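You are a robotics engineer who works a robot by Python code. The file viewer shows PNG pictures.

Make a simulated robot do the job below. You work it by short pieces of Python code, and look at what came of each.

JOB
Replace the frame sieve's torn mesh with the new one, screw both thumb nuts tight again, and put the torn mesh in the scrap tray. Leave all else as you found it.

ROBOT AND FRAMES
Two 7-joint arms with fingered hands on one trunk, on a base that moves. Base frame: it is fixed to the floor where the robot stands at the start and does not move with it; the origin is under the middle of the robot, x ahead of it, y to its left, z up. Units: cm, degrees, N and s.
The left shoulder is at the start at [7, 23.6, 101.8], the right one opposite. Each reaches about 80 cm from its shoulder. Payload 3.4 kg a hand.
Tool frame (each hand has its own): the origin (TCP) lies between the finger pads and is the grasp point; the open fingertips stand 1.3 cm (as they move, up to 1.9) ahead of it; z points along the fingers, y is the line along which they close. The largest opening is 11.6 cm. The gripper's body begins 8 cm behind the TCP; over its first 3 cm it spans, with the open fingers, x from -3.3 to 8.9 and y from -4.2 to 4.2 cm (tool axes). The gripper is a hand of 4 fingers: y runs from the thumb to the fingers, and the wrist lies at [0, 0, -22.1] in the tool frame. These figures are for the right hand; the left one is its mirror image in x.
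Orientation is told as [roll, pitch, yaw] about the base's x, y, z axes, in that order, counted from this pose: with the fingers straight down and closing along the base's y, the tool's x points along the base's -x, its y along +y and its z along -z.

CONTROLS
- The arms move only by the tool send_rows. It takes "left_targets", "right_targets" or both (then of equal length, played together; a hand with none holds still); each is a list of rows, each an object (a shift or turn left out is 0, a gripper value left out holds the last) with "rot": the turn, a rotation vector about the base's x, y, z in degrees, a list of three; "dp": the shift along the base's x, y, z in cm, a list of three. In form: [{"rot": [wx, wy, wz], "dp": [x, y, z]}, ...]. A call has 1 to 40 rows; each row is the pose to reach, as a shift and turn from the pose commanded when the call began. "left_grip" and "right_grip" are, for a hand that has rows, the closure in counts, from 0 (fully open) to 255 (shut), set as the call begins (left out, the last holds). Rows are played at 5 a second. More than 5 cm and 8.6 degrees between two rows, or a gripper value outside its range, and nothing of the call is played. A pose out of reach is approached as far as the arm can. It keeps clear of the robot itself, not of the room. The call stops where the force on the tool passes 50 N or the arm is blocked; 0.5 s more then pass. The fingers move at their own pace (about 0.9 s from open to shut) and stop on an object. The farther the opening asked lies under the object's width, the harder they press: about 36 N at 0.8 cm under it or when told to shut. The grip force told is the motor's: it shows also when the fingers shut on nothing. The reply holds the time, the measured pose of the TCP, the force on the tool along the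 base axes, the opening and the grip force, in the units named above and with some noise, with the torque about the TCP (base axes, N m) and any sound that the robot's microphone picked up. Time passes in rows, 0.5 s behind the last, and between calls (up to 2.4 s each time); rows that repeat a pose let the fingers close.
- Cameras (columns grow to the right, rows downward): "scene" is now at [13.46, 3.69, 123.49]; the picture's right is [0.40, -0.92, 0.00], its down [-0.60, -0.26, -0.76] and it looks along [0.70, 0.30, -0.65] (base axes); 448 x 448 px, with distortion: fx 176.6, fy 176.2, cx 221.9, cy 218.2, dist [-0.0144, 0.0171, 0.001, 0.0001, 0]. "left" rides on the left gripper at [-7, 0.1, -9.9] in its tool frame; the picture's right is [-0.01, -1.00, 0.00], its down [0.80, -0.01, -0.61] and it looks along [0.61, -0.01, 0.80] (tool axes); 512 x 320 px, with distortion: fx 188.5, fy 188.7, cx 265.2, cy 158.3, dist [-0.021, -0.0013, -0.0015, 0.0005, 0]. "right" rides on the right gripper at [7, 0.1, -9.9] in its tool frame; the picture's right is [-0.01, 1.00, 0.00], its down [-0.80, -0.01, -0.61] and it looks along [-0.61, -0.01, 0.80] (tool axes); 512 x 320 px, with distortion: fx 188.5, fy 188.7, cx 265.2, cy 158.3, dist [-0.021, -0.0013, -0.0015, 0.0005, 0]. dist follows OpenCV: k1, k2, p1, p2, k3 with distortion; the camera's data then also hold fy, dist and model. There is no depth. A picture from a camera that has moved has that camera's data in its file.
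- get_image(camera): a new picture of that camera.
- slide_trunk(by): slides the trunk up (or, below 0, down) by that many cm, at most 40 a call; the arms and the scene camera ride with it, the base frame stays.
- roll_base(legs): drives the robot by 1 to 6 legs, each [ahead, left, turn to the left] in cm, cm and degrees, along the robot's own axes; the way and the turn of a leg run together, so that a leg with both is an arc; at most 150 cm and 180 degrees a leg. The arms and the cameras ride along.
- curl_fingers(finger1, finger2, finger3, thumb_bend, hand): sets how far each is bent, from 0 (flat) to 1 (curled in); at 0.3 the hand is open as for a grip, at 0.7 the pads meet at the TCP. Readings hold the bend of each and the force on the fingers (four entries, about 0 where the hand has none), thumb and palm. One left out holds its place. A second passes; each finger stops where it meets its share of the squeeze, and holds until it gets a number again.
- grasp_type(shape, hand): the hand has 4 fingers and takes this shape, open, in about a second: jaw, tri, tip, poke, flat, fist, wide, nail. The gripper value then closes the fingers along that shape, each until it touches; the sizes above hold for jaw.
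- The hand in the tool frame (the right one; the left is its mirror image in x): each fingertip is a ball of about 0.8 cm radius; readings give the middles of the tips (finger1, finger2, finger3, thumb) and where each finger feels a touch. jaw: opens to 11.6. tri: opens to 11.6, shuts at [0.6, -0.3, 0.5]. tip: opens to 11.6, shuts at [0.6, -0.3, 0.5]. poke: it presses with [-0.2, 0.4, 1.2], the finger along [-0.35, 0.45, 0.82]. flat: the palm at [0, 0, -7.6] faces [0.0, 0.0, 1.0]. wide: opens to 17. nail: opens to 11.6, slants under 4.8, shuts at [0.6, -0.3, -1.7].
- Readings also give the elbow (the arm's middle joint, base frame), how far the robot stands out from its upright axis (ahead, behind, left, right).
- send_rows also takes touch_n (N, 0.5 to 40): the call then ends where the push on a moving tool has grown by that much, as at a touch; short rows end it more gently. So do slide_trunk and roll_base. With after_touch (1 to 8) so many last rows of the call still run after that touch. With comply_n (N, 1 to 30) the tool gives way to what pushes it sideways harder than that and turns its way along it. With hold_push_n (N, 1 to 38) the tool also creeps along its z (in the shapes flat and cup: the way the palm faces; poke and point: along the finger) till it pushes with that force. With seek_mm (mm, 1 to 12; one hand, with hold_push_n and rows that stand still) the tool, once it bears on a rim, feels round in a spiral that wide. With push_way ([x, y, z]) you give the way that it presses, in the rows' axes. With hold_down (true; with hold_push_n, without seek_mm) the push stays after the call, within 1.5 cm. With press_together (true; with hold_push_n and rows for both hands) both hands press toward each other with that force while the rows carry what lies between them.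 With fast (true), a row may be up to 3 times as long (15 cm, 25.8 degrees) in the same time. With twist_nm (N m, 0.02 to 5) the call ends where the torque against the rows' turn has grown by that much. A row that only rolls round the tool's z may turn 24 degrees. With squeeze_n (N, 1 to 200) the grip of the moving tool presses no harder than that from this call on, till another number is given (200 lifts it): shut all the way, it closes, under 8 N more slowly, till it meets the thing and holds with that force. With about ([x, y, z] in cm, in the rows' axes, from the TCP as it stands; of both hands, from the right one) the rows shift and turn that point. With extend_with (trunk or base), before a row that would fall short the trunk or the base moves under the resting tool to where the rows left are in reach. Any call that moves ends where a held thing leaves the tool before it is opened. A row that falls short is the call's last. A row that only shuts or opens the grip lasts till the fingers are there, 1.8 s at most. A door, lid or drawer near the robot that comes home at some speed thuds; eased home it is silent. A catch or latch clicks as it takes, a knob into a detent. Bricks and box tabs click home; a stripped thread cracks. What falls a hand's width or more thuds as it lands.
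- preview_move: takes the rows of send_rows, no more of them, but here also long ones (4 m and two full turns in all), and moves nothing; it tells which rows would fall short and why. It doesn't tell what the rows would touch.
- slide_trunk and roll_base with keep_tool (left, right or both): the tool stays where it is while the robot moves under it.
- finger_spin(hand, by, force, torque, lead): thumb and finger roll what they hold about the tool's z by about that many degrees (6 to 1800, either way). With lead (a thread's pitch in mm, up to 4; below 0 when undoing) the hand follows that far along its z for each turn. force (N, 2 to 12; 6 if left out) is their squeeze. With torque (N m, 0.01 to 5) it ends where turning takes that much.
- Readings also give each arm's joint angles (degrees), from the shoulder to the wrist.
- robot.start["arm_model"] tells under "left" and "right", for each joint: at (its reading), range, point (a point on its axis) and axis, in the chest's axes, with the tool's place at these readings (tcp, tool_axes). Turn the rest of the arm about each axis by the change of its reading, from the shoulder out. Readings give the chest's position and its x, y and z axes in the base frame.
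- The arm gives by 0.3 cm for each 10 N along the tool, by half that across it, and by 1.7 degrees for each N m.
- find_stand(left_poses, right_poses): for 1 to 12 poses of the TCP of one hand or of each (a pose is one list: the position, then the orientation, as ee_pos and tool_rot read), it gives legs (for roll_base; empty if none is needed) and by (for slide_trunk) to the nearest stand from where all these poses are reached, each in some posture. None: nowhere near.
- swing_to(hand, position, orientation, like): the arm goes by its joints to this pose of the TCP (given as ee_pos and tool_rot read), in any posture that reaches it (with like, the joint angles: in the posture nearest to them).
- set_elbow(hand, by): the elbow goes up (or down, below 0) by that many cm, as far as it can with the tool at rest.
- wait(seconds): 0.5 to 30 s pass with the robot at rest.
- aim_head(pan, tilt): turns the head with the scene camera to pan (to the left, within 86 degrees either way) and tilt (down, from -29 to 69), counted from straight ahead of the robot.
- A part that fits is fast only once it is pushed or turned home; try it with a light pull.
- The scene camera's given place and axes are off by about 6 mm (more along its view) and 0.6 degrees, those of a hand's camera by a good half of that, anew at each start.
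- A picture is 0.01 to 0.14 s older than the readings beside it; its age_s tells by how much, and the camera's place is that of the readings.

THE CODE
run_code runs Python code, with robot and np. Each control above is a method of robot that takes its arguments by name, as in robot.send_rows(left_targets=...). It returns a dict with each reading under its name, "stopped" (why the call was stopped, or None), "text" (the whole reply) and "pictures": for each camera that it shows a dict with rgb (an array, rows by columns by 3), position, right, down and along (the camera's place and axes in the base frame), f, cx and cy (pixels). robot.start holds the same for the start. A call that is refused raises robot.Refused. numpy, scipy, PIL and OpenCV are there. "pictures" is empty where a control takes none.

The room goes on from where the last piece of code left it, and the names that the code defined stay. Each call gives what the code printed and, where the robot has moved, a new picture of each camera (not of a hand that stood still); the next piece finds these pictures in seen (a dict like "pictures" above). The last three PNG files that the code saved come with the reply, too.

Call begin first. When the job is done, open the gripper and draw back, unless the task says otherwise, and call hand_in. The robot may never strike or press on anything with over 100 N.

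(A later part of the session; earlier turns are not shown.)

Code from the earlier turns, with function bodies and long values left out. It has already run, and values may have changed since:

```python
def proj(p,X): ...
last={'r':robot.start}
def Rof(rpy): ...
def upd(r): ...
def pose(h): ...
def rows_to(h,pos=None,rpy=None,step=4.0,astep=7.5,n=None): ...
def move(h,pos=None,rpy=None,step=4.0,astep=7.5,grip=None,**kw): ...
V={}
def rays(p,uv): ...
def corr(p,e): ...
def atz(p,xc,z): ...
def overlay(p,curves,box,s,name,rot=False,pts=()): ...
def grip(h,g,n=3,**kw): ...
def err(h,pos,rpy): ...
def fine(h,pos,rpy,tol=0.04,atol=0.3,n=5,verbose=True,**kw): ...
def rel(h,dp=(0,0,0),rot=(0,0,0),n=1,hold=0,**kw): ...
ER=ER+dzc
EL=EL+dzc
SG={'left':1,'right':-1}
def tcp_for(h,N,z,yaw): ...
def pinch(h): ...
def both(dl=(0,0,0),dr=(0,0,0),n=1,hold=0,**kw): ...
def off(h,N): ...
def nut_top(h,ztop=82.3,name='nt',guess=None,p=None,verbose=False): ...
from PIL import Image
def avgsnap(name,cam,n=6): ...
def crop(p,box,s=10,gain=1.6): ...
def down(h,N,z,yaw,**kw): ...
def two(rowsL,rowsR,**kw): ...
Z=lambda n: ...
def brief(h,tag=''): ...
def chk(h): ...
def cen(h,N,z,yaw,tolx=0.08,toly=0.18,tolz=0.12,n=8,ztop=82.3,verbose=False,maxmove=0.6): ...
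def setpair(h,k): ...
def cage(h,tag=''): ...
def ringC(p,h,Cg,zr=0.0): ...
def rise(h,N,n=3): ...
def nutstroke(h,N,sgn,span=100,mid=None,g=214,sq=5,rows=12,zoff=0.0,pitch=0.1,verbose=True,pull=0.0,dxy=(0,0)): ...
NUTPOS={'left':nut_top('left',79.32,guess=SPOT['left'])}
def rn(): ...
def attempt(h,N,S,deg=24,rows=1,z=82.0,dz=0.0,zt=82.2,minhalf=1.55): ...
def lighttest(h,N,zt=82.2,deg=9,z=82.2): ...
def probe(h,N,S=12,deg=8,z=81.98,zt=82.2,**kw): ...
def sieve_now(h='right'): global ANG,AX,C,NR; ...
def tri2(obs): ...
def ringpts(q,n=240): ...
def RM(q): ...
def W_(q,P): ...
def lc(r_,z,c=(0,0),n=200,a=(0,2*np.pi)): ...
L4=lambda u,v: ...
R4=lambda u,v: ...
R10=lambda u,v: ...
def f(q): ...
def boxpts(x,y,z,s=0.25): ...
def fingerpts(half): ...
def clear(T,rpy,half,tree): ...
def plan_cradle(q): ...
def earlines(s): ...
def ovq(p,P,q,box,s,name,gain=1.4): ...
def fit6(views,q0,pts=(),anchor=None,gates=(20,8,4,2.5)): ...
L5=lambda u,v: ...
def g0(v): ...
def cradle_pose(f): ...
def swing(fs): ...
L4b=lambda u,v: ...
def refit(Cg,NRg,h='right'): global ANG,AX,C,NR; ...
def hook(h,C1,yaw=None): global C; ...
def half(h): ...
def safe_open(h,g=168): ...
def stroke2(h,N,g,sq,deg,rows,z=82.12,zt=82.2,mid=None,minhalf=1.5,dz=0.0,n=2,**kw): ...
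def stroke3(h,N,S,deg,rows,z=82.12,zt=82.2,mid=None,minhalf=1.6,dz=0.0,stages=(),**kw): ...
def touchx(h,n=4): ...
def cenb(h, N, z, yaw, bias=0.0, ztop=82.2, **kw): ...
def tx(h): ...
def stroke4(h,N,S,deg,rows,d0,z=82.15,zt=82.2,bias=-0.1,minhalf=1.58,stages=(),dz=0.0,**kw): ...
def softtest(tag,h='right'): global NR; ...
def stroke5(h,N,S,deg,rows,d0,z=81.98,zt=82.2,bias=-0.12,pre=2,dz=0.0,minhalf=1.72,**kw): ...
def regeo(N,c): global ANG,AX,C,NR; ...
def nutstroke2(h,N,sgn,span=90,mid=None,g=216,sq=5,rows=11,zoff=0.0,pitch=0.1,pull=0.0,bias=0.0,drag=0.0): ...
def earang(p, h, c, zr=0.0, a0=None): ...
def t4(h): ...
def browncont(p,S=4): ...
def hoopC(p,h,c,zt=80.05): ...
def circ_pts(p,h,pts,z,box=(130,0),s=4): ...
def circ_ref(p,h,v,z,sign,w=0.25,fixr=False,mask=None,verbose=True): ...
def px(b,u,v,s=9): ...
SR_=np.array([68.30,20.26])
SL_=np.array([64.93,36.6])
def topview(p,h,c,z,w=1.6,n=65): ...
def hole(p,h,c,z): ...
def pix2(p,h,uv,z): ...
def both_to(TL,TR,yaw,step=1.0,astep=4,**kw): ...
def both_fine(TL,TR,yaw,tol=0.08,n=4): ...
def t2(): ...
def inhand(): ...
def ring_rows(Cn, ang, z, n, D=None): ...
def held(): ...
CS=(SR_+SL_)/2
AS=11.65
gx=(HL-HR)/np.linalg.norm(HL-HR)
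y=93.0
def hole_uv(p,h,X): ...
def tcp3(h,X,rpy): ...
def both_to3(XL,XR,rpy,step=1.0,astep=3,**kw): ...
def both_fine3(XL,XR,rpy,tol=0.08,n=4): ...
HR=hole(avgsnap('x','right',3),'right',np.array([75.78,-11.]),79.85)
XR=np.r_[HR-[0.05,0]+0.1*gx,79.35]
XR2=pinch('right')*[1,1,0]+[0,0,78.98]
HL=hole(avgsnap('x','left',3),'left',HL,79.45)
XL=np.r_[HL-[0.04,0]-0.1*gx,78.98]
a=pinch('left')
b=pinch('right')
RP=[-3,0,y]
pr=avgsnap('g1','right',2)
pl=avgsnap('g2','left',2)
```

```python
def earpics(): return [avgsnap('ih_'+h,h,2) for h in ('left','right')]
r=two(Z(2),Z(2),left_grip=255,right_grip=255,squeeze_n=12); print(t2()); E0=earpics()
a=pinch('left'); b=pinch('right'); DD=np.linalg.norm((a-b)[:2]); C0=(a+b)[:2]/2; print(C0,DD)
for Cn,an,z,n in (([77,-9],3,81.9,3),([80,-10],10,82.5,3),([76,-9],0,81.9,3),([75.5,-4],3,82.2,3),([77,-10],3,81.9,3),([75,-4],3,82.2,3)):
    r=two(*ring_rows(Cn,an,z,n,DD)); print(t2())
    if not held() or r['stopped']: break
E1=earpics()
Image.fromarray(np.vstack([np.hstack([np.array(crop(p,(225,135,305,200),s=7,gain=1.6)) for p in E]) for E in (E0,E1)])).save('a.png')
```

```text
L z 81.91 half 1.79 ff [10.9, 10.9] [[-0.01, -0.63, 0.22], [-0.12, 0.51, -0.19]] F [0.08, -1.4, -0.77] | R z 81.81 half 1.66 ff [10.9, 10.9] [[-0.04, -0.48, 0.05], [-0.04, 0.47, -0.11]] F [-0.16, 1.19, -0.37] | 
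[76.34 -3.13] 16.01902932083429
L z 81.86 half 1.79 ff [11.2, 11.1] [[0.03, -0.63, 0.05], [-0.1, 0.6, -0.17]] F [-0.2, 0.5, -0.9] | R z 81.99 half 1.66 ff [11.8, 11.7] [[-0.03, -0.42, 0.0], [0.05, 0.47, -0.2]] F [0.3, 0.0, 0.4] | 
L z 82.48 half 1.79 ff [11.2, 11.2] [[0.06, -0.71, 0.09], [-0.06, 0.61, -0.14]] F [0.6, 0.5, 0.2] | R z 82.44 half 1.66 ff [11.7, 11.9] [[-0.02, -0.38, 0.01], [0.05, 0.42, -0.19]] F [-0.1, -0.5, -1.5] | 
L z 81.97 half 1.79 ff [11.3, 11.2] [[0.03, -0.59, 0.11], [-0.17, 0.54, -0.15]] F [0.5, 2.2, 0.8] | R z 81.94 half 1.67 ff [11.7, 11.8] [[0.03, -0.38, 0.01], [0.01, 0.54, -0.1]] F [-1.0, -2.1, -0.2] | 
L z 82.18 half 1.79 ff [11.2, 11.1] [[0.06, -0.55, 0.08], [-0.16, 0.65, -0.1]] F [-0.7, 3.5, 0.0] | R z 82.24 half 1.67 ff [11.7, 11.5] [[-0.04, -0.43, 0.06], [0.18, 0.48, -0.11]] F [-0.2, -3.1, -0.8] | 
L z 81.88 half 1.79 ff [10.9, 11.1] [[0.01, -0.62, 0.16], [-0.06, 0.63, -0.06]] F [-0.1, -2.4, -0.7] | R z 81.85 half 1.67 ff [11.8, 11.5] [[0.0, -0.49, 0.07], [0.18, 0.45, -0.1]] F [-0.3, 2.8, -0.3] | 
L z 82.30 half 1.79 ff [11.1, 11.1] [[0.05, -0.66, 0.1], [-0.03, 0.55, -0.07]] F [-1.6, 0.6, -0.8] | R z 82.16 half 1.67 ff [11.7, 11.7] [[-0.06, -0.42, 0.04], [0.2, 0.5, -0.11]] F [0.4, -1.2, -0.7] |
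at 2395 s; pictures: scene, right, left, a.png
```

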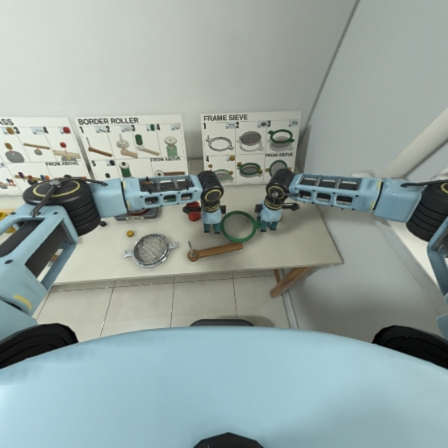

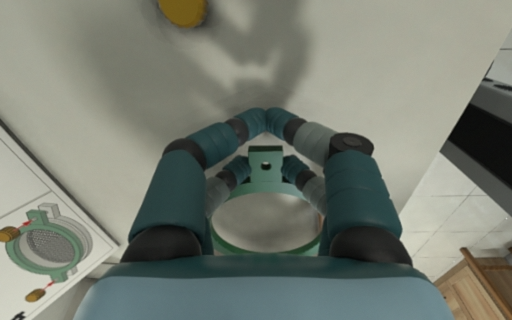

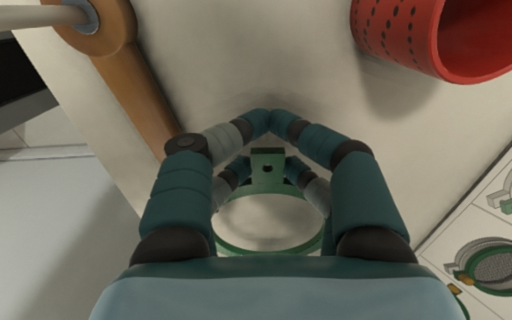

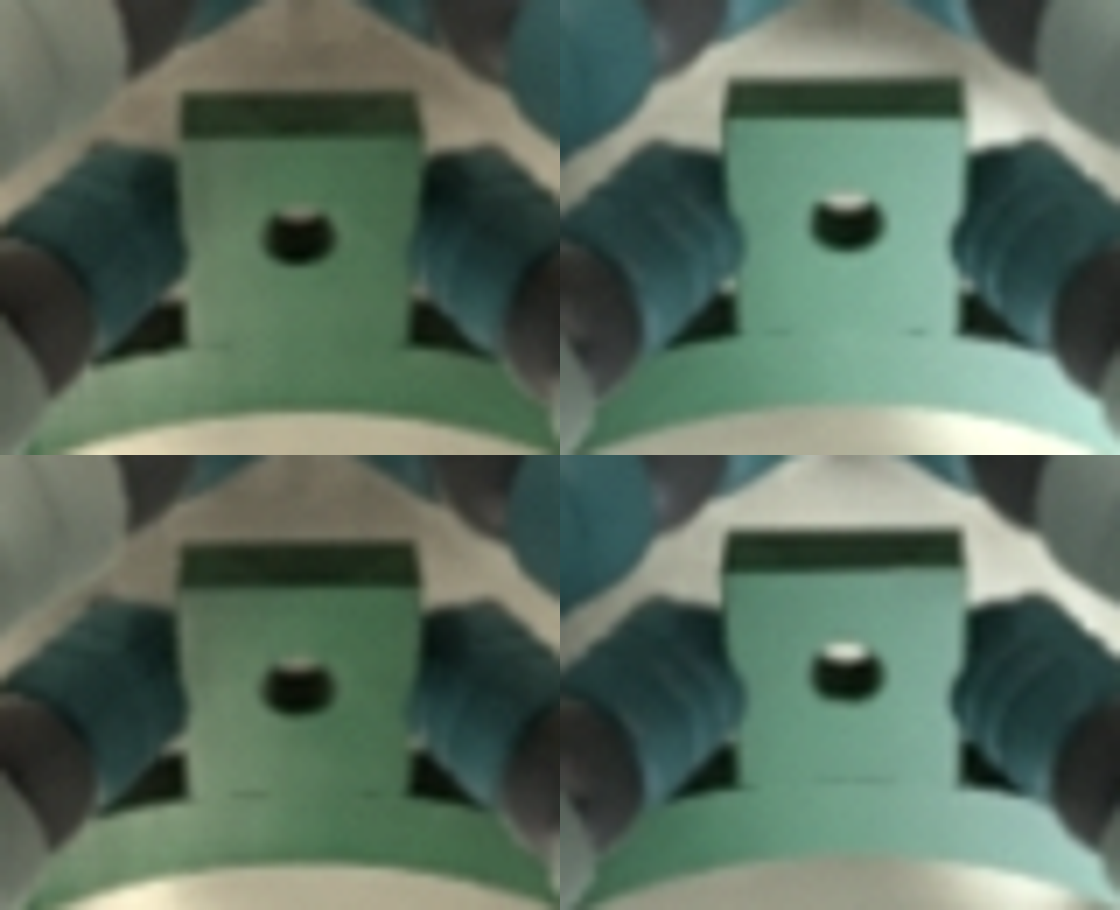

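```python
for Cn,an,z,n in (([73.3,-4],1,88,5),([73.2,29],3,88,16),(CS+[0.6,0.8],AS,85,7),(CS,AS,83.0,4)):
    r=two(*ring_rows(Cn,an,z,n,DD)); print(t2())
    if not held() or r['stopped']: break
E1=earpics(); print(pinch('left'),pinch('right'))
Image.fromarray(np.hstack([np.array(crop(p,(225,110,305,200),s=7,gain=1.5)) for p in E1])).save('a.png')
```

```text
L z 87.87 half 1.79 ff [11.1, 11.0] [[0.0, -0.63, 0.05], [-0.1, 0.62, -0.08]] F [-1.0, -0.7, -0.1] | R z 87.92 half 1.67 ff [11.6, 11.6] [[-0.04, -0.45, -0.01], [0.06, 0.45, -0.15]] F [0.5, 0.1, 0.1] | 
L z 88.10 half 1.79 ff [10.8, 11.1] [[0.06, -0.63, 0.16], [-0.07, 0.62, -0.08]] F [0.1, -5.6, -0.7] | R z 88.16 half 1.75 ff [11.5, 11.5] [[-0.05, -0.62, 0.02], [0.1, 0.48, -0.14]] F [0.1, 5.1, -0.8] | 
L z 85.00 half 1.79 ff [11.0, 11.7] [[-0.05, -0.6, 0.04], [-0.16, 0.52, -0.12]] F [0.3, 3.2, 0.3] | R z 85.07 half 1.75 ff [11.6, 11.5] [[-0.18, -0.69, -0.02], [0.13, 0.44, -0.08]] F [-0.2, -3.3, 0.2] | 
L z 83.00 half 1.79 ff [11.4, 11.2] [[0.06, -0.61, 0.06], [-0.13, 0.52, -0.07]] F [-1.1, 3.9, -0.8] | R z 82.92 half 1.71 ff [11.2, 11.2] [[0.04, -0.49, -0.01], [0.05, 0.53, -0.16]] F [1.6, -3.4, -0.5] | 
[64.91 36.37 82.54] [68.23 20.58 82.42]
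at 2406 s; pictures: scene, right, left, a.png
```

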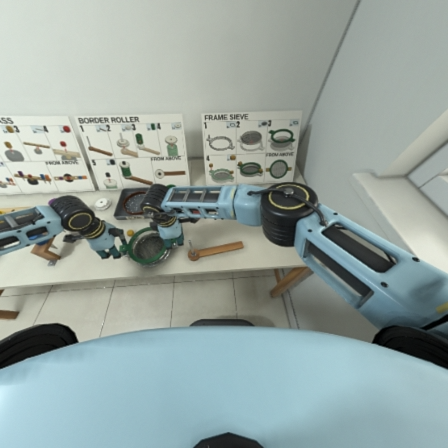

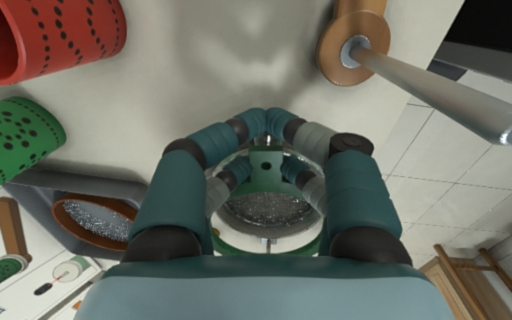

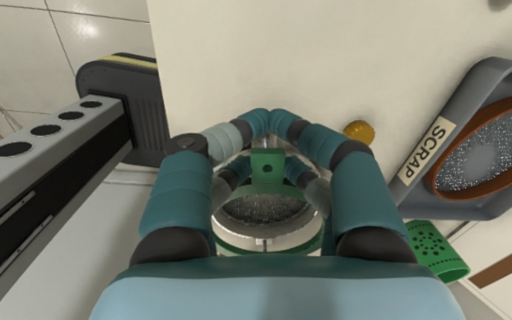

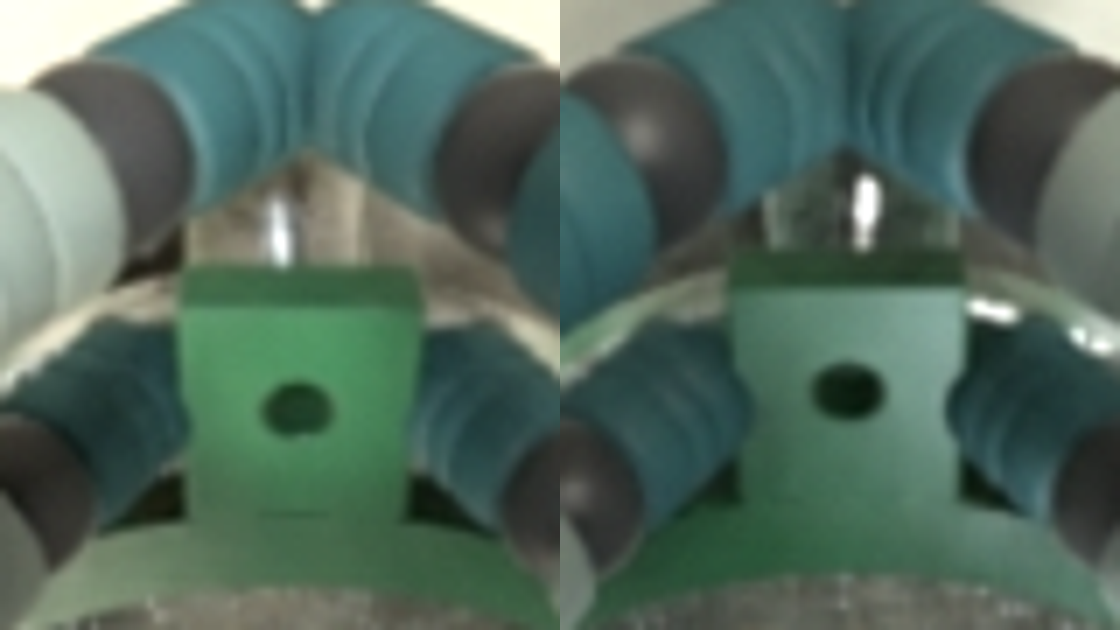

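```python
AXS=(SL_-SR_)/np.linalg.norm(SL_-SR_); LAT=np.array([AXS[1],-AXS[0]])
def stud_lat(p,h,uv,S):
    q_=corr(p,EL if h=='left' else ER); a=atz(q_,rays(q_,np.array([uv],float)),79.0)[0]; b=atz(q_,rays(q_,np.array([uv],float)),80.0)[0]
    f=((S-a)@AXS)/((b-a)@AXS); return ((a+f*(b-a))-S)@LAT,79+f
B=(225,110)
print('L stud lateral',stud_lat(E1[0],'left',px(B,279,235,7),SL_),'R stud lateral',stud_lat(E1[1],'right',px(B,862-560,215,7),SR_))
for k,(h,S,uv) in enumerate((('left',SL_,px(B,297,409,7)),('right',SR_,px(B,848-560,391,7)))):
    for dz in (0.25,0.45):
        H=pix2(E1[k],h,uv,pinch(h)[2]+dz); print(h,dz,'hole-stud axial,lateral',round((H-S)@AXS,2),round((H-S)@LAT,2))
cv=[np.c_[S+lc(0.3,0,n=14)[:,:2],np.full(14,z)] for S in (SL_,SR_) for z in (78.87,81.45)]
hp=np.c_[np.array([66.68,28.4])+lc(6.18,0)[:,:2],np.full(200,80.05)]
overlay(corr(E1[0],EL),cv+[hp],(205,120,325,265),7,'a.png'); overlay(corr(E1[1],ER),cv+[hp],(205,120,325,265),7,'b.png')
```

```text
L stud lateral (np.float64(0.11309084551665267), np.float64(79.64335506638446)) R stud lateral (np.float64(-0.06177733851345724), np.float64(79.43195371612208))
left 0.25 hole-stud axial,lateral -0.15 0.16
left 0.45 hole-stud axial,lateral 0.02 0.14
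right 0.25 hole-stud axial,lateral 0.13 -0.06
right 0.45 hole-stud axial,lateral -0.04 -0.07
at 2406 s; pictures: a.png, b.png
```

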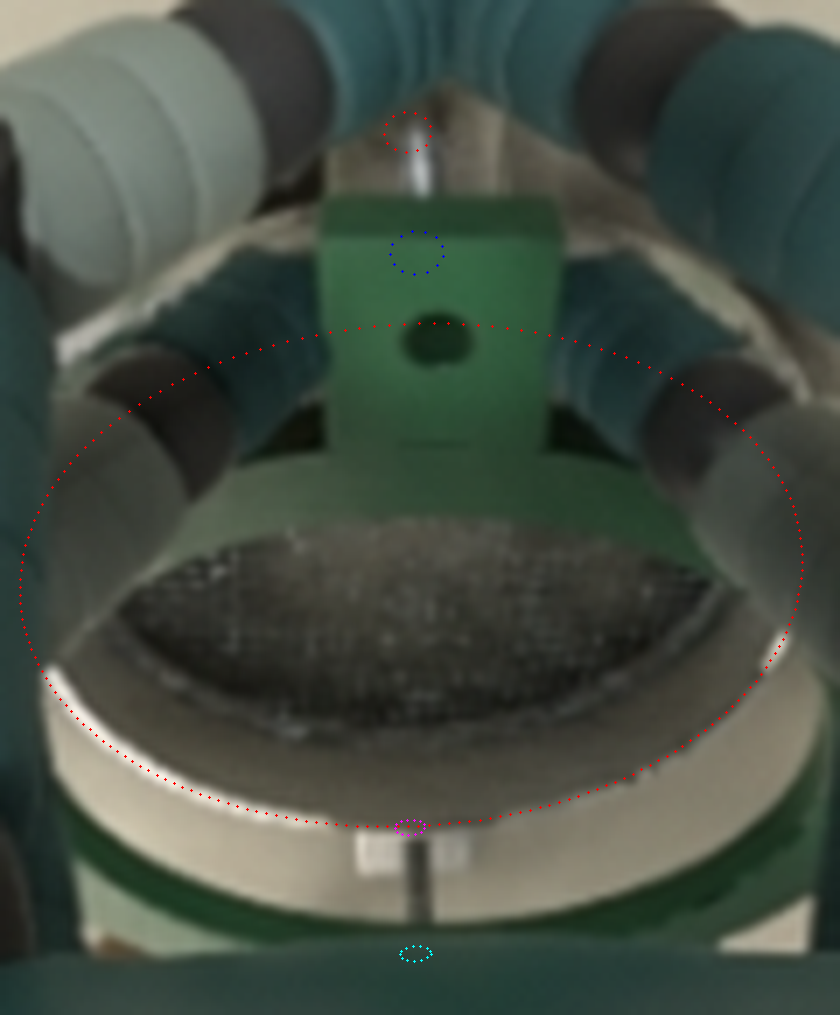

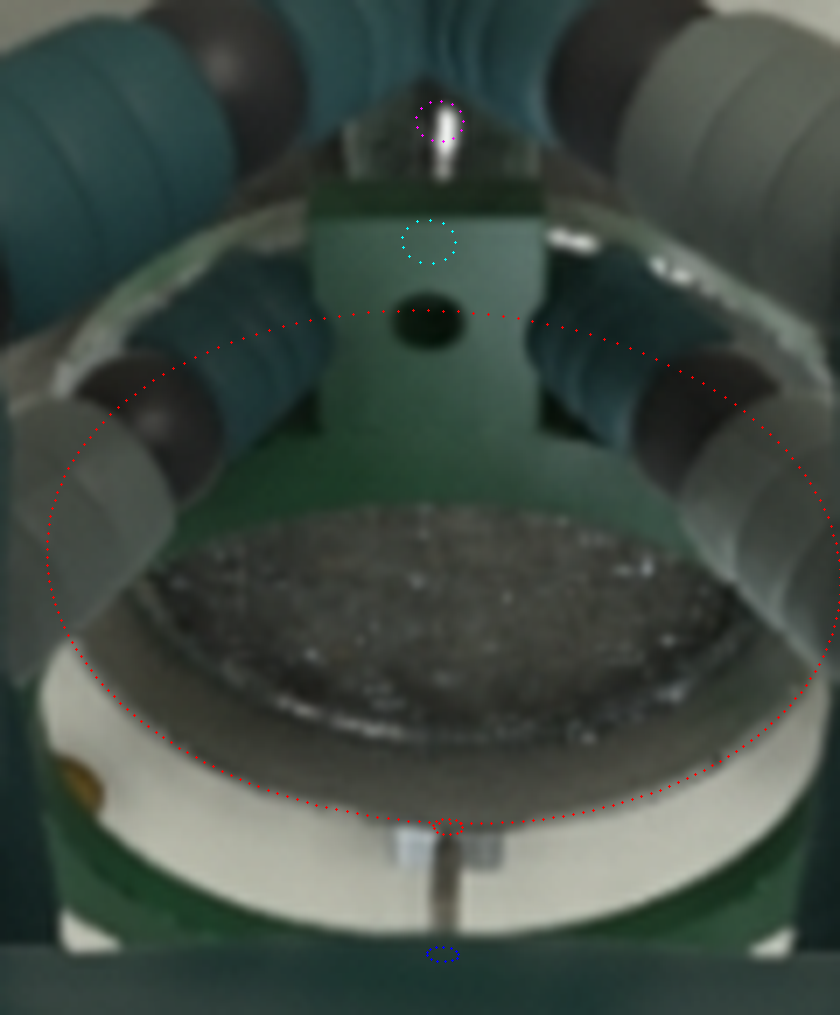

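```python
PL0=pose('left')[0].copy(); PR0=pose('right')[0].copy(); PL0[:2]-=0.04*AXS*0; 
def zstep(z):
    dl=np.r_[PL0[:2],z]-pose('left')[0]; dr=np.r_[PR0[:2],z-0.03]-pose('right')[0]
    return two([{'dp':(dl/2).tolist()}]+[{'dp':dl.tolist()}]*3,[{'dp':(dr/2).tolist()}]+[{'dp':dr.tolist()}]*3)
for z in (82.5,82.2,81.9,81.6,81.25,81.0,80.85):
    r=zstep(z); print((pose('left')[0]-PL0)[:2].round(2),(pose('right')[0]-PR0)[:2].round(2),t2())
    if max(r['left_mean force'][2],r['right_mean force'][2])>1.0 or not held(): break
E1=earpics()
Image.fromarray(np.hstack([np.array(crop(p,(225,110,305,200),s=7,gain=1.5)) for p in E1])).save('a.png')
```

```text
[ 0.2  -0.01] [-0.05  0.08] L z 82.43 half 1.79 ff [11.4, 11.1] [[-0.02, -0.61, 0.11], [-0.12, 0.54, -0.03]] F [-0.43, 5.15, -0.35] | R z 82.39 half 1.71 ff [11.2, 11.2] [[0.0, -0.6, -0.02], [0.02, 0.49, -0.14]] F [0.93, -4.71, -1.1] | 
[0.04 0.03] [ 0.07 -0.07] L z 82.17 half 1.79 ff [11.2, 11.4] [[0.01, -0.6, 0.06], [-0.11, 0.59, -0.05]] F [-0.67, 2.8, -0.43] | R z 82.39 half 1.73 ff [11.3, 11.2] [[0.03, -0.58, -0.05], [0.03, 0.5, -0.05]] F [0.64, -2.75, -0.57] | 
[-0.04 -0.04] [-0.04  0.18] L z 82.07 half 1.79 ff [11.0, 11.6] [[0.01, -0.58, 0.08], [-0.11, 0.53, -0.19]] F [-0.61, 4.42, 0.02] | R z 81.67 half 1.73 ff [11.4, 11.1] [[0.08, -0.57, -0.04], [0.08, 0.5, -0.12]] F [1.23, -4.07, -0.92] | 
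[ 0.07 -0.05] [ 0.06 -0.02] L z 81.35 half 1.79 ff [11.1, 11.2] [[0.05, -0.62, 0.11], [-0.1, 0.65, -0.04]] F [-0.23, 2.6, -0.43] | R z 81.78 half 1.71 ff [11.2, 11.3] [[-0.09, -0.5, 0.03], [0.0, 0.47, -0.11]] F [0.54, -2.54, -0.75] | 
[ 0.04 -0.09] [-0.1  -0.13] L z 81.34 half 1.79 ff [11.2, 11.1] [[0.04, -0.58, 0.15], [-0.22, 0.54, -0.14]] F [-0.77, 3.21, -0.46] | R z 80.94 half 1.71 ff [11.1, 11.4] [[0.06, -0.46, -0.02], [0.07, 0.5, -0.07]] F [0.98, -3.12, -0.21] | 
[0.01 0.  ] [0.07 0.01] L z 81.01 half 1.79 ff [11.0, 11.3] [[-0.06, -0.63, 0.14], [-0.14, 0.56, -0.17]] F [0.25, 1.94, -0.49] | R z 81.17 half 1.75 ff [11.5, 11.2] [[0.07, -0.56, -0.08], [0.07, 0.48, -0.15]] F [0.57, -2.03, -0.01] | 
[0.03 0.01] [-0.11 -0.02] L z 80.77 half 1.72 ff [10.8, 11.3] [[-0.07, -0.42, 0.13], [-0.11, 0.48, -0.16]] F [0.08, 1.18, -0.36] | R z 80.82 half 1.54 ff [11.1, 11.1] [[-0.02, -0.36, -0.03], [-0.02, 0.31, -0.05]] F [0.55, -0.85, 1.58] |
at 2416 s; pictures: scene, right, left, a.png
```

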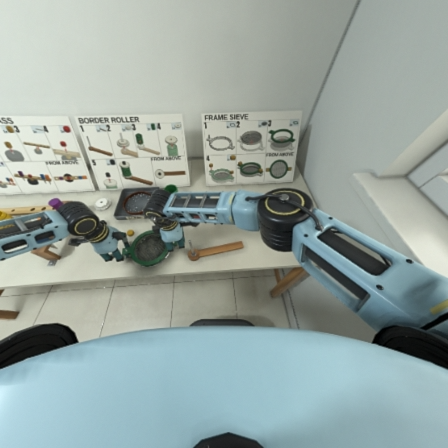

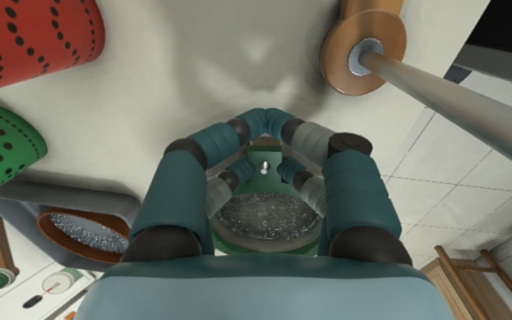

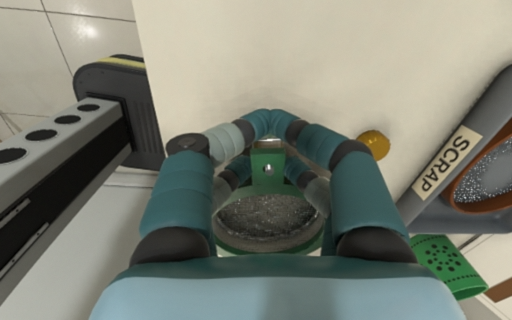

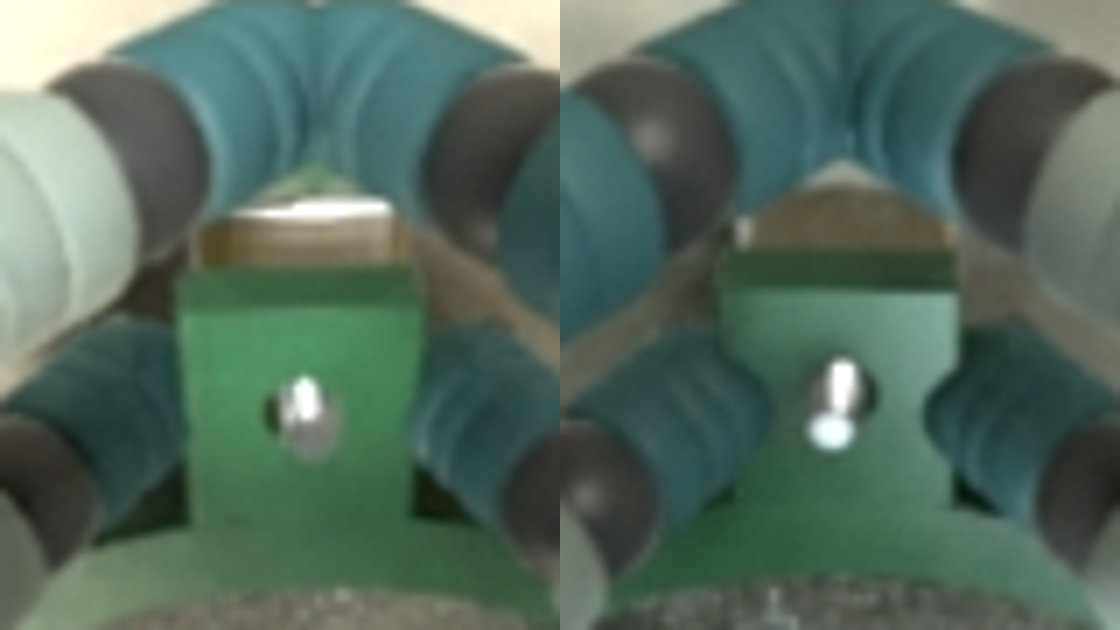

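```python
r=two(Z(2),Z(2),left_grip=172,right_grip=172,squeeze_n=5); print(t2())
both((0,0,2.5),(0,0,2.5),n=3)
C=CS.copy(); AX=AXS.copy(); ANG=AS; y=90+ANG
move('left',tcp_for('left',SL_,84,y),[0,0,y]); move('right',tcp_for('right',SR_,84,y),[0,0,y])
pl=avgsnap('l1','left',5); pr=avgsnap('r1','right',5); print(ringC(pl,'left',C),ringC(pr,'right',C))
q6=fit6([(pr,corr(pr,ER)),(pl,corr(pl,EL))],np.r_[C,80.7,0,0,ANG]); print(q6)
Image.fromarray(np.hstack([np.array(crop(p,(205,105,325,245),s=5,gain=1.4)) for p in (pl,pr)])).save('a.png')
```

```text
L z 80.83 half 2.69 ff [0.0, 0.0] None F [0.01, 0.28, -0.02] | R z 80.80 half 2.68 ff [0.1, 0.1] None F [-0.09, -0.24, 0.08] | 
[66.68 28.54] [66.51 28.41]
[66.58 28.56 80.67  1.38 -0.37 11.04]
at 2422 s; pictures: scene, right, left, a.png
```

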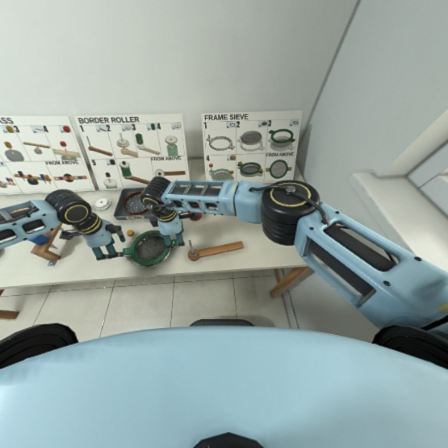

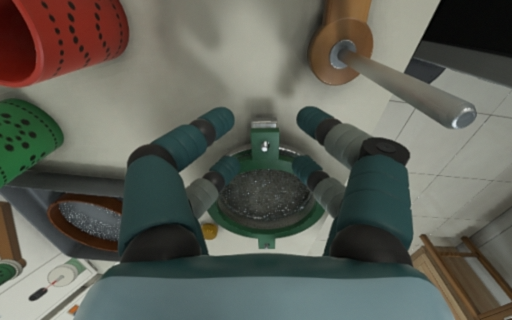

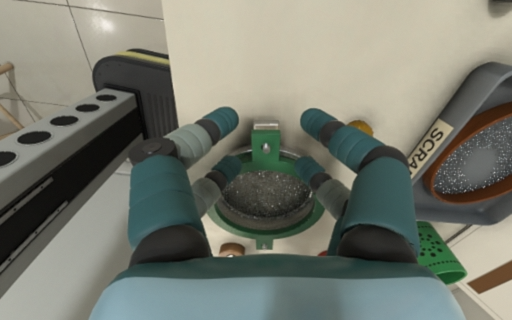

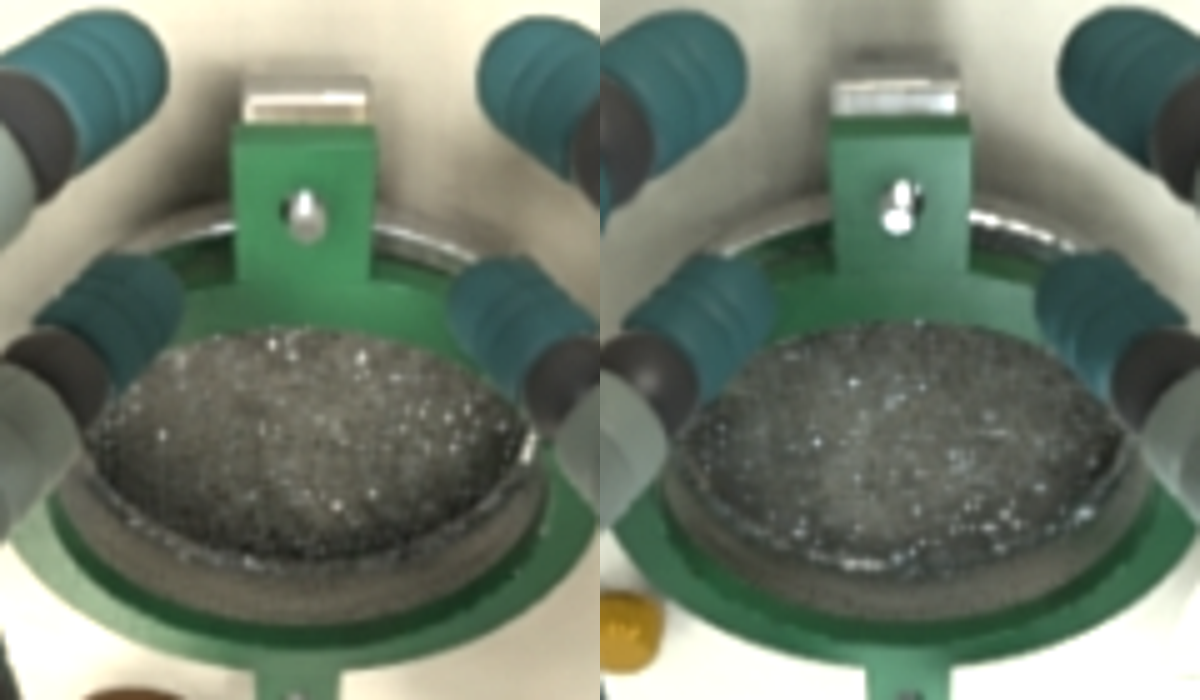

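```python
both((1,0,9),(3,0,9),n=3); move('right',[76,5,93],[0,0,96],step=3.5); setpair('right',1); y=92
N=np.array([80.7,-21.55]); move('right',tcp_for('right',N,88,y),[0,0,y],step=3.5); move('left',[70,17,98],[0,0,96],step=3.5)
move('right',tcp_for('right',N,82,y),[0,0,y],step=2); n_=nut_top('right',79.4,guess=N); print(n_)
crop(avgsnap('k','right',2),(185,40,345,200),s=4,gain=1.4).save('a.png')
assert n_ is not None and np.linalg.norm(n_-N)<0.9
N=n_; down('right',N,79.9,y); N=cenb('right',N,79.55,y,-0.1,79.4,tolx=0.08,n=6); print(N,pose('right')[0])
grip('right',216,n=2,squeeze_n=5); brief('right'); print(tx('right')); ZPICK=pose('right')[0][2]
r=rel('right',dp=(0,0,1.0),n=2,hold=2); brief('right'); print(tx('right'),r['right_mean force'])
crop(avgsnap('k','right',2),(185,40,345,200),s=4,gain=1.4).save('b.png')
```

```text
[ 80.59 -21.41]
[ 80.61 -21.52] [ 80.68 -19.76  79.57]
 w 1.81 motor 2.7 ff [3.8, 3.9, 0.0, 0.1] half 1.83 tz [0.46 0.55] other 0.94 Ft [ 0.1 -0.2  0.1] Tz -0.01 z 79.55 yaw 92.0 
[[0.06, -0.53, 0.05], [0.01, 0.61, -0.11]]
 w 1.79 motor 3.0 ff [4.0, 4.0, 0.0, 0.0] half 1.83 tz [0.46 0.55] other 0.94 Ft [-0.3  0.7  0.1] Tz 0.02 z 80.74 yaw 92.0 
[[0.1, -0.63, 0.03], [0.01, 0.62, -0.09]] [0.19, -0.04, -0.74]
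at 2436 s; pictures: scene, right, left, a.png, b.png
```

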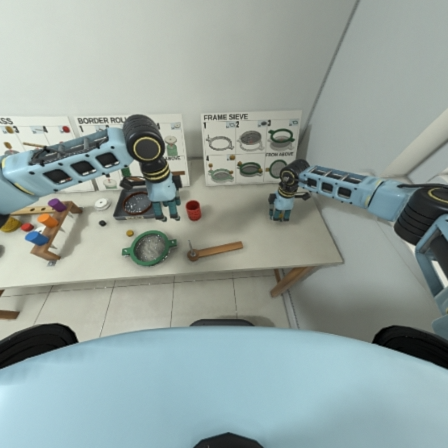

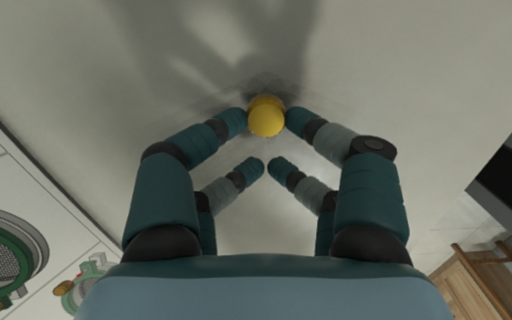

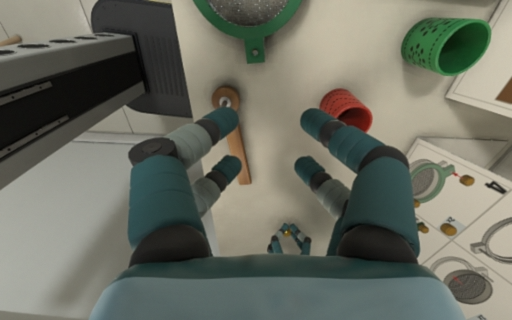

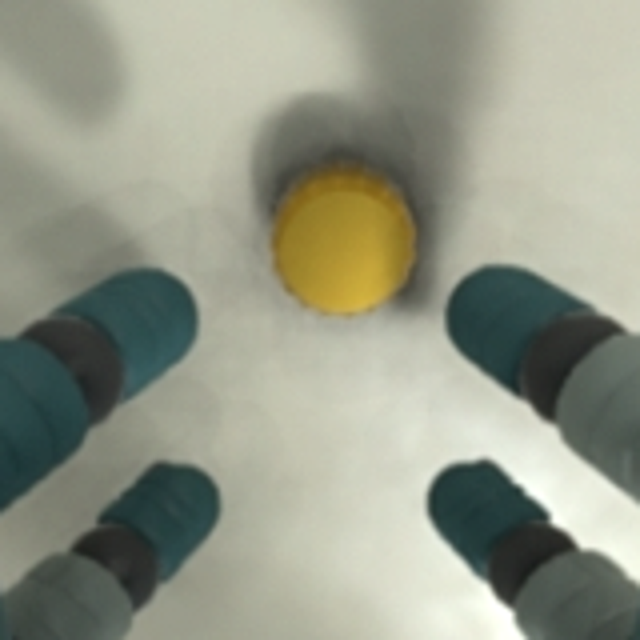

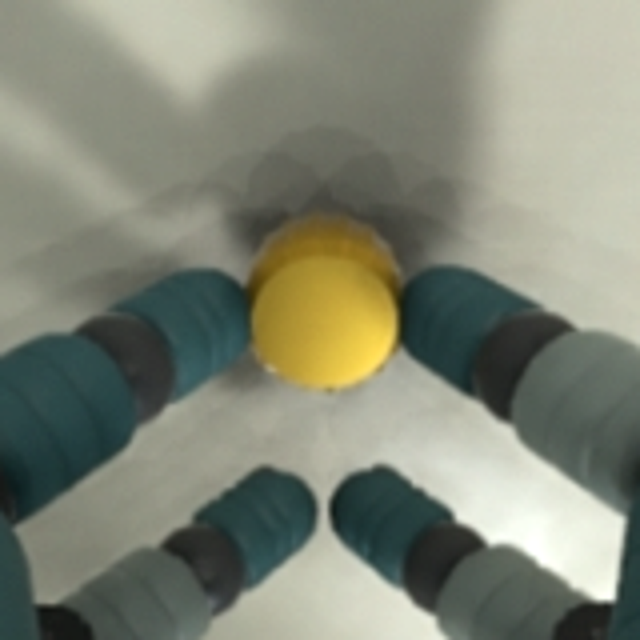

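```python
move('left',[68,30,98],[0,0,96],step=3.5)
SPR=np.array([75.0,1.0]); move('right',tcp_for('right',SPR,81,y),[0,0,y],step=2.5); chk('right')
r=move('right',tcp_for('right',SPR,79.85,y),[0,0,y],step=0.6,touch_n=3)
for k in range(5):
    r=rel('right',dp=(0,0,-0.15),n=1,hold=2); print(r['right_ee_pos'],r['right_mean force'],tx('right'))
    if r['right_mean force'][2]>0.3: break
grip('right',172,n=2); r=rel('right',dp=(0,0,2.5),n=3); NUTPOS['right']=nut_top('right',79.4,guess=SPR); print(NUTPOS)
move('right',[74,-5,92],[0,0,y],step=3.5); move('right',[73,-18,96],[0,0,y],step=3.5); move('left',[68,14,98],[0,0,96],step=3.5)
r=upd(robot.roll_base(legs=[[0,24,0]])); print(r['robot x, y, heading'],r['stopped'],pose('left')[0],pose('right')[0])
```

```text
[74.8, 2.84, 79.65] [0.3, -0.53, 1.47] [[-0.04, -0.62, -0.02], [-0.01, 0.64, -0.04]]
{'left': array([73.45, 38.53]), 'right': array([74.88,  1.  ])}
[26.65, 26.23, -0.5] None [68.22 37.95 98.02] [72.93  5.85 95.89]
at 2454 s; pictures: scene, right, left
```

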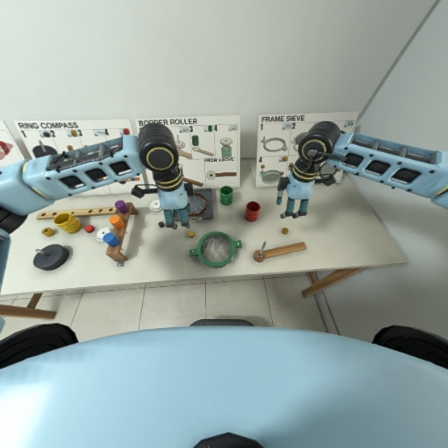

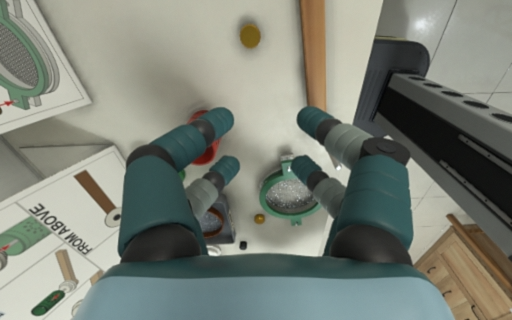

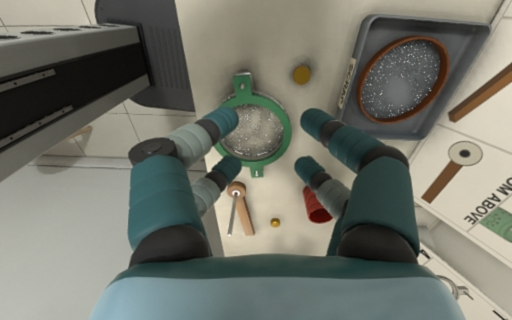

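```python
setpair('left',1); setpair('right',1); y=90+ANG
move('left',tcp_for('left',SL_,88,y),[0,0,y],step=3); SP={}
for h,S,s in (('left',SL_,1),('right',SR_,-1)):
    if h=='right': move('left',[70,44,90],[0,0,105],step=3); move('right',[72,20,95],[0,0,y],step=3.5); move('right',tcp_for('right',SR_,88,y),[0,0,y],step=3)
    SP[h]=[]
    for sh,z in ((-3.2,83.3),(0,83.3)):
        move(h,tcp_for(h,S+s*sh*AX,z,y),[0,0,y],step=1.5); SP[h].append(avgsnap('x',h,6))
ims=[]; BX={}
for h,S in (('left',SL_),('right',SR_)):
    row=[]
    for k,p in enumerate(SP[h]):
        Q=corr(p,EL if h=='left' else ER); u=proj(Q,np.array([[*S,81.1]]))[0]; b=(int(u[0])-22,int(u[1])-22,int(u[0])+22,int(u[1])+22); BX[h,k]=b
        overlay(Q,[np.c_[S+lc(0.3,0,n=16)[:,:2],np.full(16,81.45)]],b,11,'t.png'); row.append(np.array(Image.open('t.png'))); print(h,k,b,ringC(p,h,C))
    ims.append(np.hstack(row))
Image.fromarray(np.vstack(ims)).save('t.png')
```

```text
left 0 (250, 37, 294, 81) [66.54 28.52]
left 1 (243, 87, 287, 131) [66.61 28.51]
right 0 (243, 37, 287, 81) [66.68 28.29]
right 1 (242, 88, 286, 132) [66.56 28.07]
at 2464 s; pictures: scene, right, left, t.png
```

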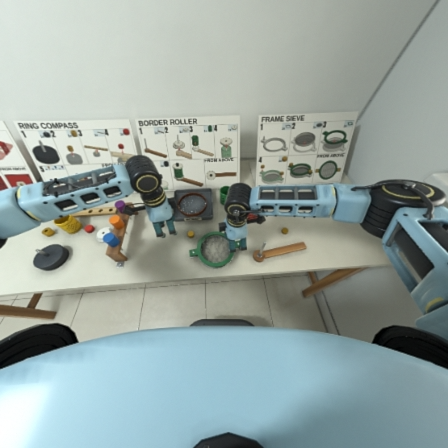

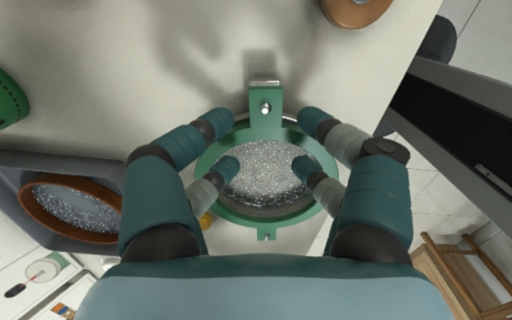

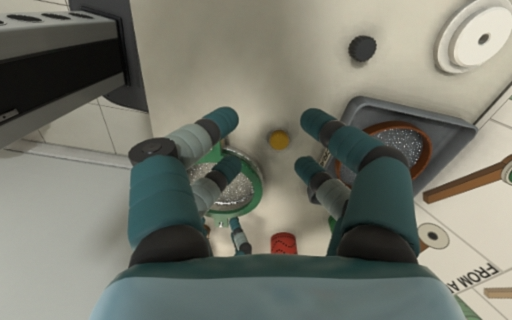

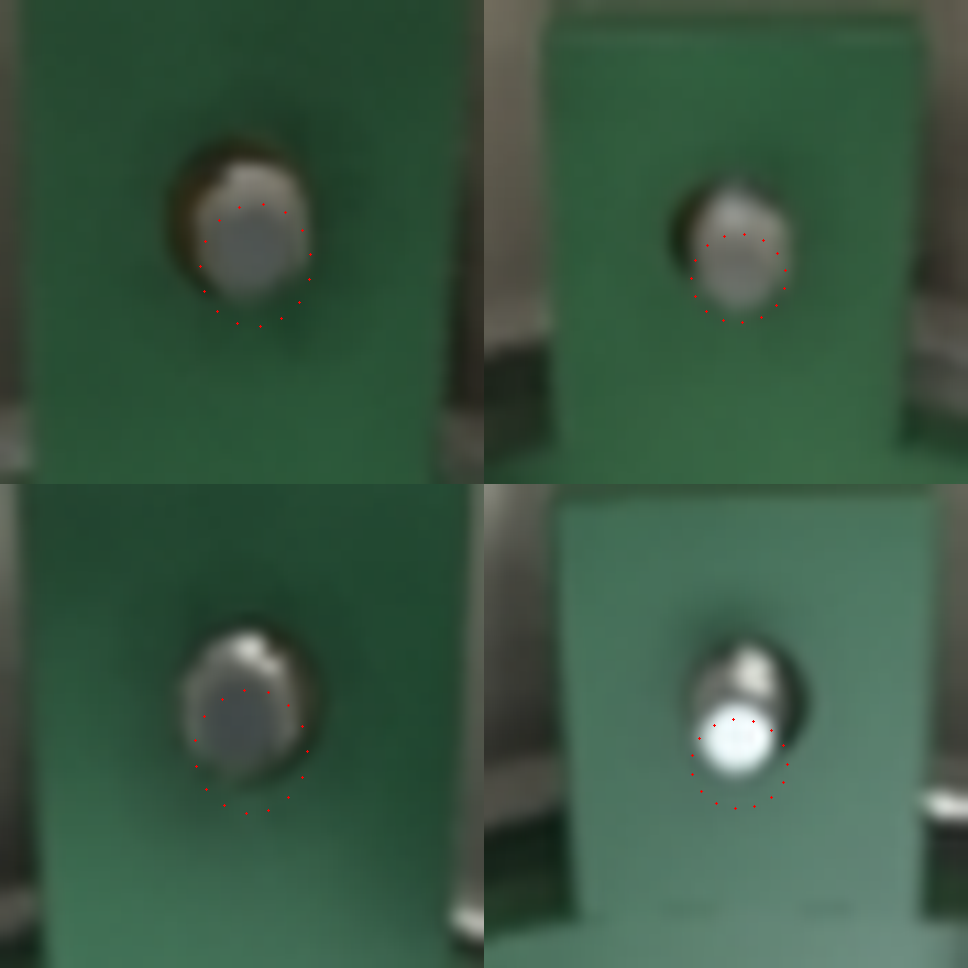

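```python
UV={('left',0):(251,252),('left',1):(257,275),('right',0):(240,238),('right',1):(254,254)}; STUD={}; DST={}
for h in ('left','right'):
    P_=[pix2(SP[h][k],h,px(BX[h,k],*UV[h,k],11),81.35) for k in (0,1)]; c_=[ringC(SP[h][k],h,C) for k in (0,1)]
    print(h,P_,[(a-b).round(2) for a,b in zip(P_,c_)],tri2([(corr(SP[h][k],EL if h=='left' else ER),px(BX[h,k],*UV[h,k],11)) for k in (0,1)]))
    STUD[h]=np.mean(P_,0); DST[h]=P_[1]-c_[1]
move('right',[71,17,91],[0,0,y],step=2.5)
h='left'; N=NUTPOS['left']; yn=112
move(h,tcp_for(h,N,83,yn),[0,0,yn],step=2.5); N=nut_top(h,79.4,guess=N); print(N); down(h,N,79.9,yn); N=cenb(h,N,79.55,yn,0.0,79.4,tolx=0.08,n=6); print(N,pose(h)[0])
grip(h,216,n=2,squeeze_n=5); brief(h); print(tx(h)); ZP=pose(h)[0][2]; n_=nut_top(h,79.4,guess=N); NIN=off(h,n_); print('in hand',NIN)
r=rel(h,dp=(0,0,4.3),n=4,hold=1); brief(h); chk(h)
ys=90+ANG+45
move(h,tcp_for(h,STUD[h],83.85,y),[0,0,y],step=1.5,astep=4); chk(h)
def nut_vs_stud(h):
    p=avgsnap('k',h,4); zt=79.4+pose(h)[0][2]-ZP; n_=nut_top(h,zt,p=p,guess=tcp_xy(h)); c=ringC(p,h,C); return n_,c+DST[h],off(h,n_)
def tcp_xy(h): P_,R_=pose(h); return (P_+R_@np.array([SG[h]*1.9,0,0.45]))[:2]
print(nut_vs_stud(h),STUD[h]); crop(V['k'],(205,60,325,200),s=6,gain=1.3).save('a.png')
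```

```text
left [array([64.9 , 36.64]), array([64.95, 36.58])] [array([-1.64,  8.13]), array([-1.66,  8.07])] (array([64.9 , 36.69, 81.59]), [np.float64(0.02), np.float64(0.02)])
right [array([68.38, 20.14]), array([68.33, 20.13])] [array([ 1.7 , -8.15]), array([ 1.77, -7.94])] (array([68.36, 20.14, 81.35]), [np.float64(0.03), np.float64(0.03)])
[73.36 38.68]
STOP stopped in row 4 (left hand): the force on the tool changed by as much as was asked; the commanded pose now lies on the row's line, as far along as the tool got
Traceback (most recent call last):
  File "code270", line 9, in <module>
    move(h,tcp_for(h,N,83,yn),[0,0,yn],step=2.5); N=nut_top(h,79.4,guess=N); print(N); down(h,N,79.9,yn); N=cenb(h,N,79.55,yn,0.0,79.4,tolx=0.08,n=6); print(N,pose(h)[0])
                                                                                       ~~~~^^^^^^^^^^^^^
  File "code117", line 4, in down
    if r['stopped']: raise RuntimeError('touched '+h)
                     ^^^^^^^^^^^^^^^^^^^^^^^^^^^^^^^^
RuntimeError: touched left
at 2470 s; pictures: scene, right, left
```

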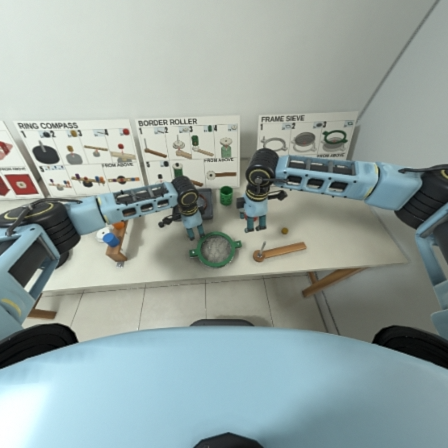

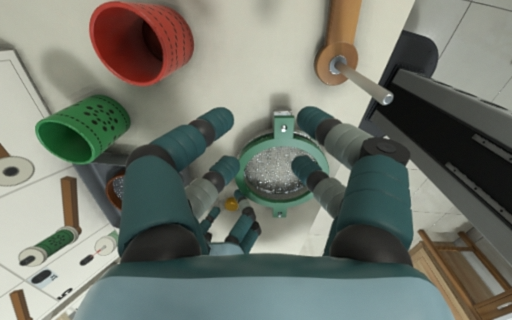

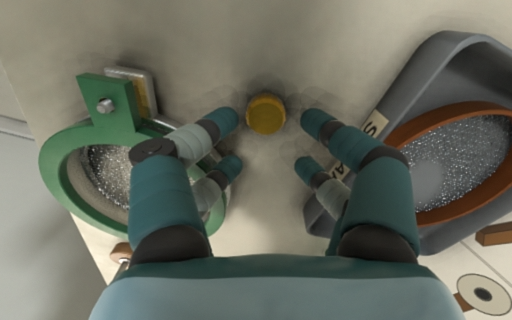

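```python
print(pose('left')[0],last['r']['left_finger forces'],last['r']['left_ft_force'])
h='left'; rel(h,dp=(0,0,3),n=2); setpair(h,2); yn=105
move(h,tcp_for(h,N,82.5,yn),[0,0,yn],step=1.5); N=nut_top(h,79.4,guess=N); print(N); down(h,N,79.9,yn); N=cenb(h,N,79.55,yn,0.0,79.4,tolx=0.08,n=6)
grip(h,216,n=2,squeeze_n=5); brief(h); print(tx(h))
r=rel(h,dp=(0,0,0.8),n=2); S2=np.array([69.5,47.5]); move(h,tcp_for(h,S2,80.3,yn),[0,0,yn],step=1.5); brief(h)
r=move(h,tcp_for(h,S2,79.8,yn),[0,0,yn],step=0.5,touch_n=3)
for k in range(5):
    r=rel(h,dp=(0,0,-0.15),n=1,hold=2); print(r['left_ee_pos'],r['left_mean force'],tx(h))
    if r['left_mean force'][2]>0.3: break
grip(h,172,n=2); rel(h,dp=(0,0,2.5),n=2); NUTPOS[h]=nut_top(h,79.4,guess=S2); print(NUTPOS)
pr=avgsnap('r1','right',4); print(ringC(pr,'right',C)); crop(pr,(225,90,345,230),s=6,gain=1.3).save('a.png')
```

```text
[74.34 36.91 80.26] [0.1, 0.5, 0.0, 0.0, 0.1, 0.0] [-0.3, 0.2, 1.3]
[73.27 38.55]
 w 2.05 motor 5.2 ff [0.0, 0.0, 5.2, 5.1] half 1.88 tz [0.39 0.37] other 1.31 Ft [-0.2  0.3 -1.1] Tz 0.02 z 79.49 yaw 105.3 
[[-0.1, -0.53, -0.01], [0.03, 0.65, 0.04]]
 w 2.03 motor 4.8 ff [0.0, 0.0, 5.0, 5.0] half 1.85 tz [0.39 0.37] other 1.31 Ft [0.6 0.5 1.3] Tz -0.01 z 80.25 yaw 104.7 
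[69.15, 49.33, 79.65] [0.05, 0.13, -0.31] [[-0.08, -0.52, -0.06], [-0.08, 0.63, 0.04]]
[69.15, 49.2, 79.6] [0.11, -0.07, -0.05] [[-0.01, -0.51, 0.01], [-0.04, 0.58, 0.03]]
[69.12, 49.26, 79.39] [0.27, 0.37, 2.14] [[-0.11, -0.52, 0.18], [-0.02, 0.62, 0.1]]
{'left': array([69.68, 47.59]), 'right': array([74.88,  1.  ])}
[66.56 28.25]
at 2483 s; pictures: scene, left, a.png
```

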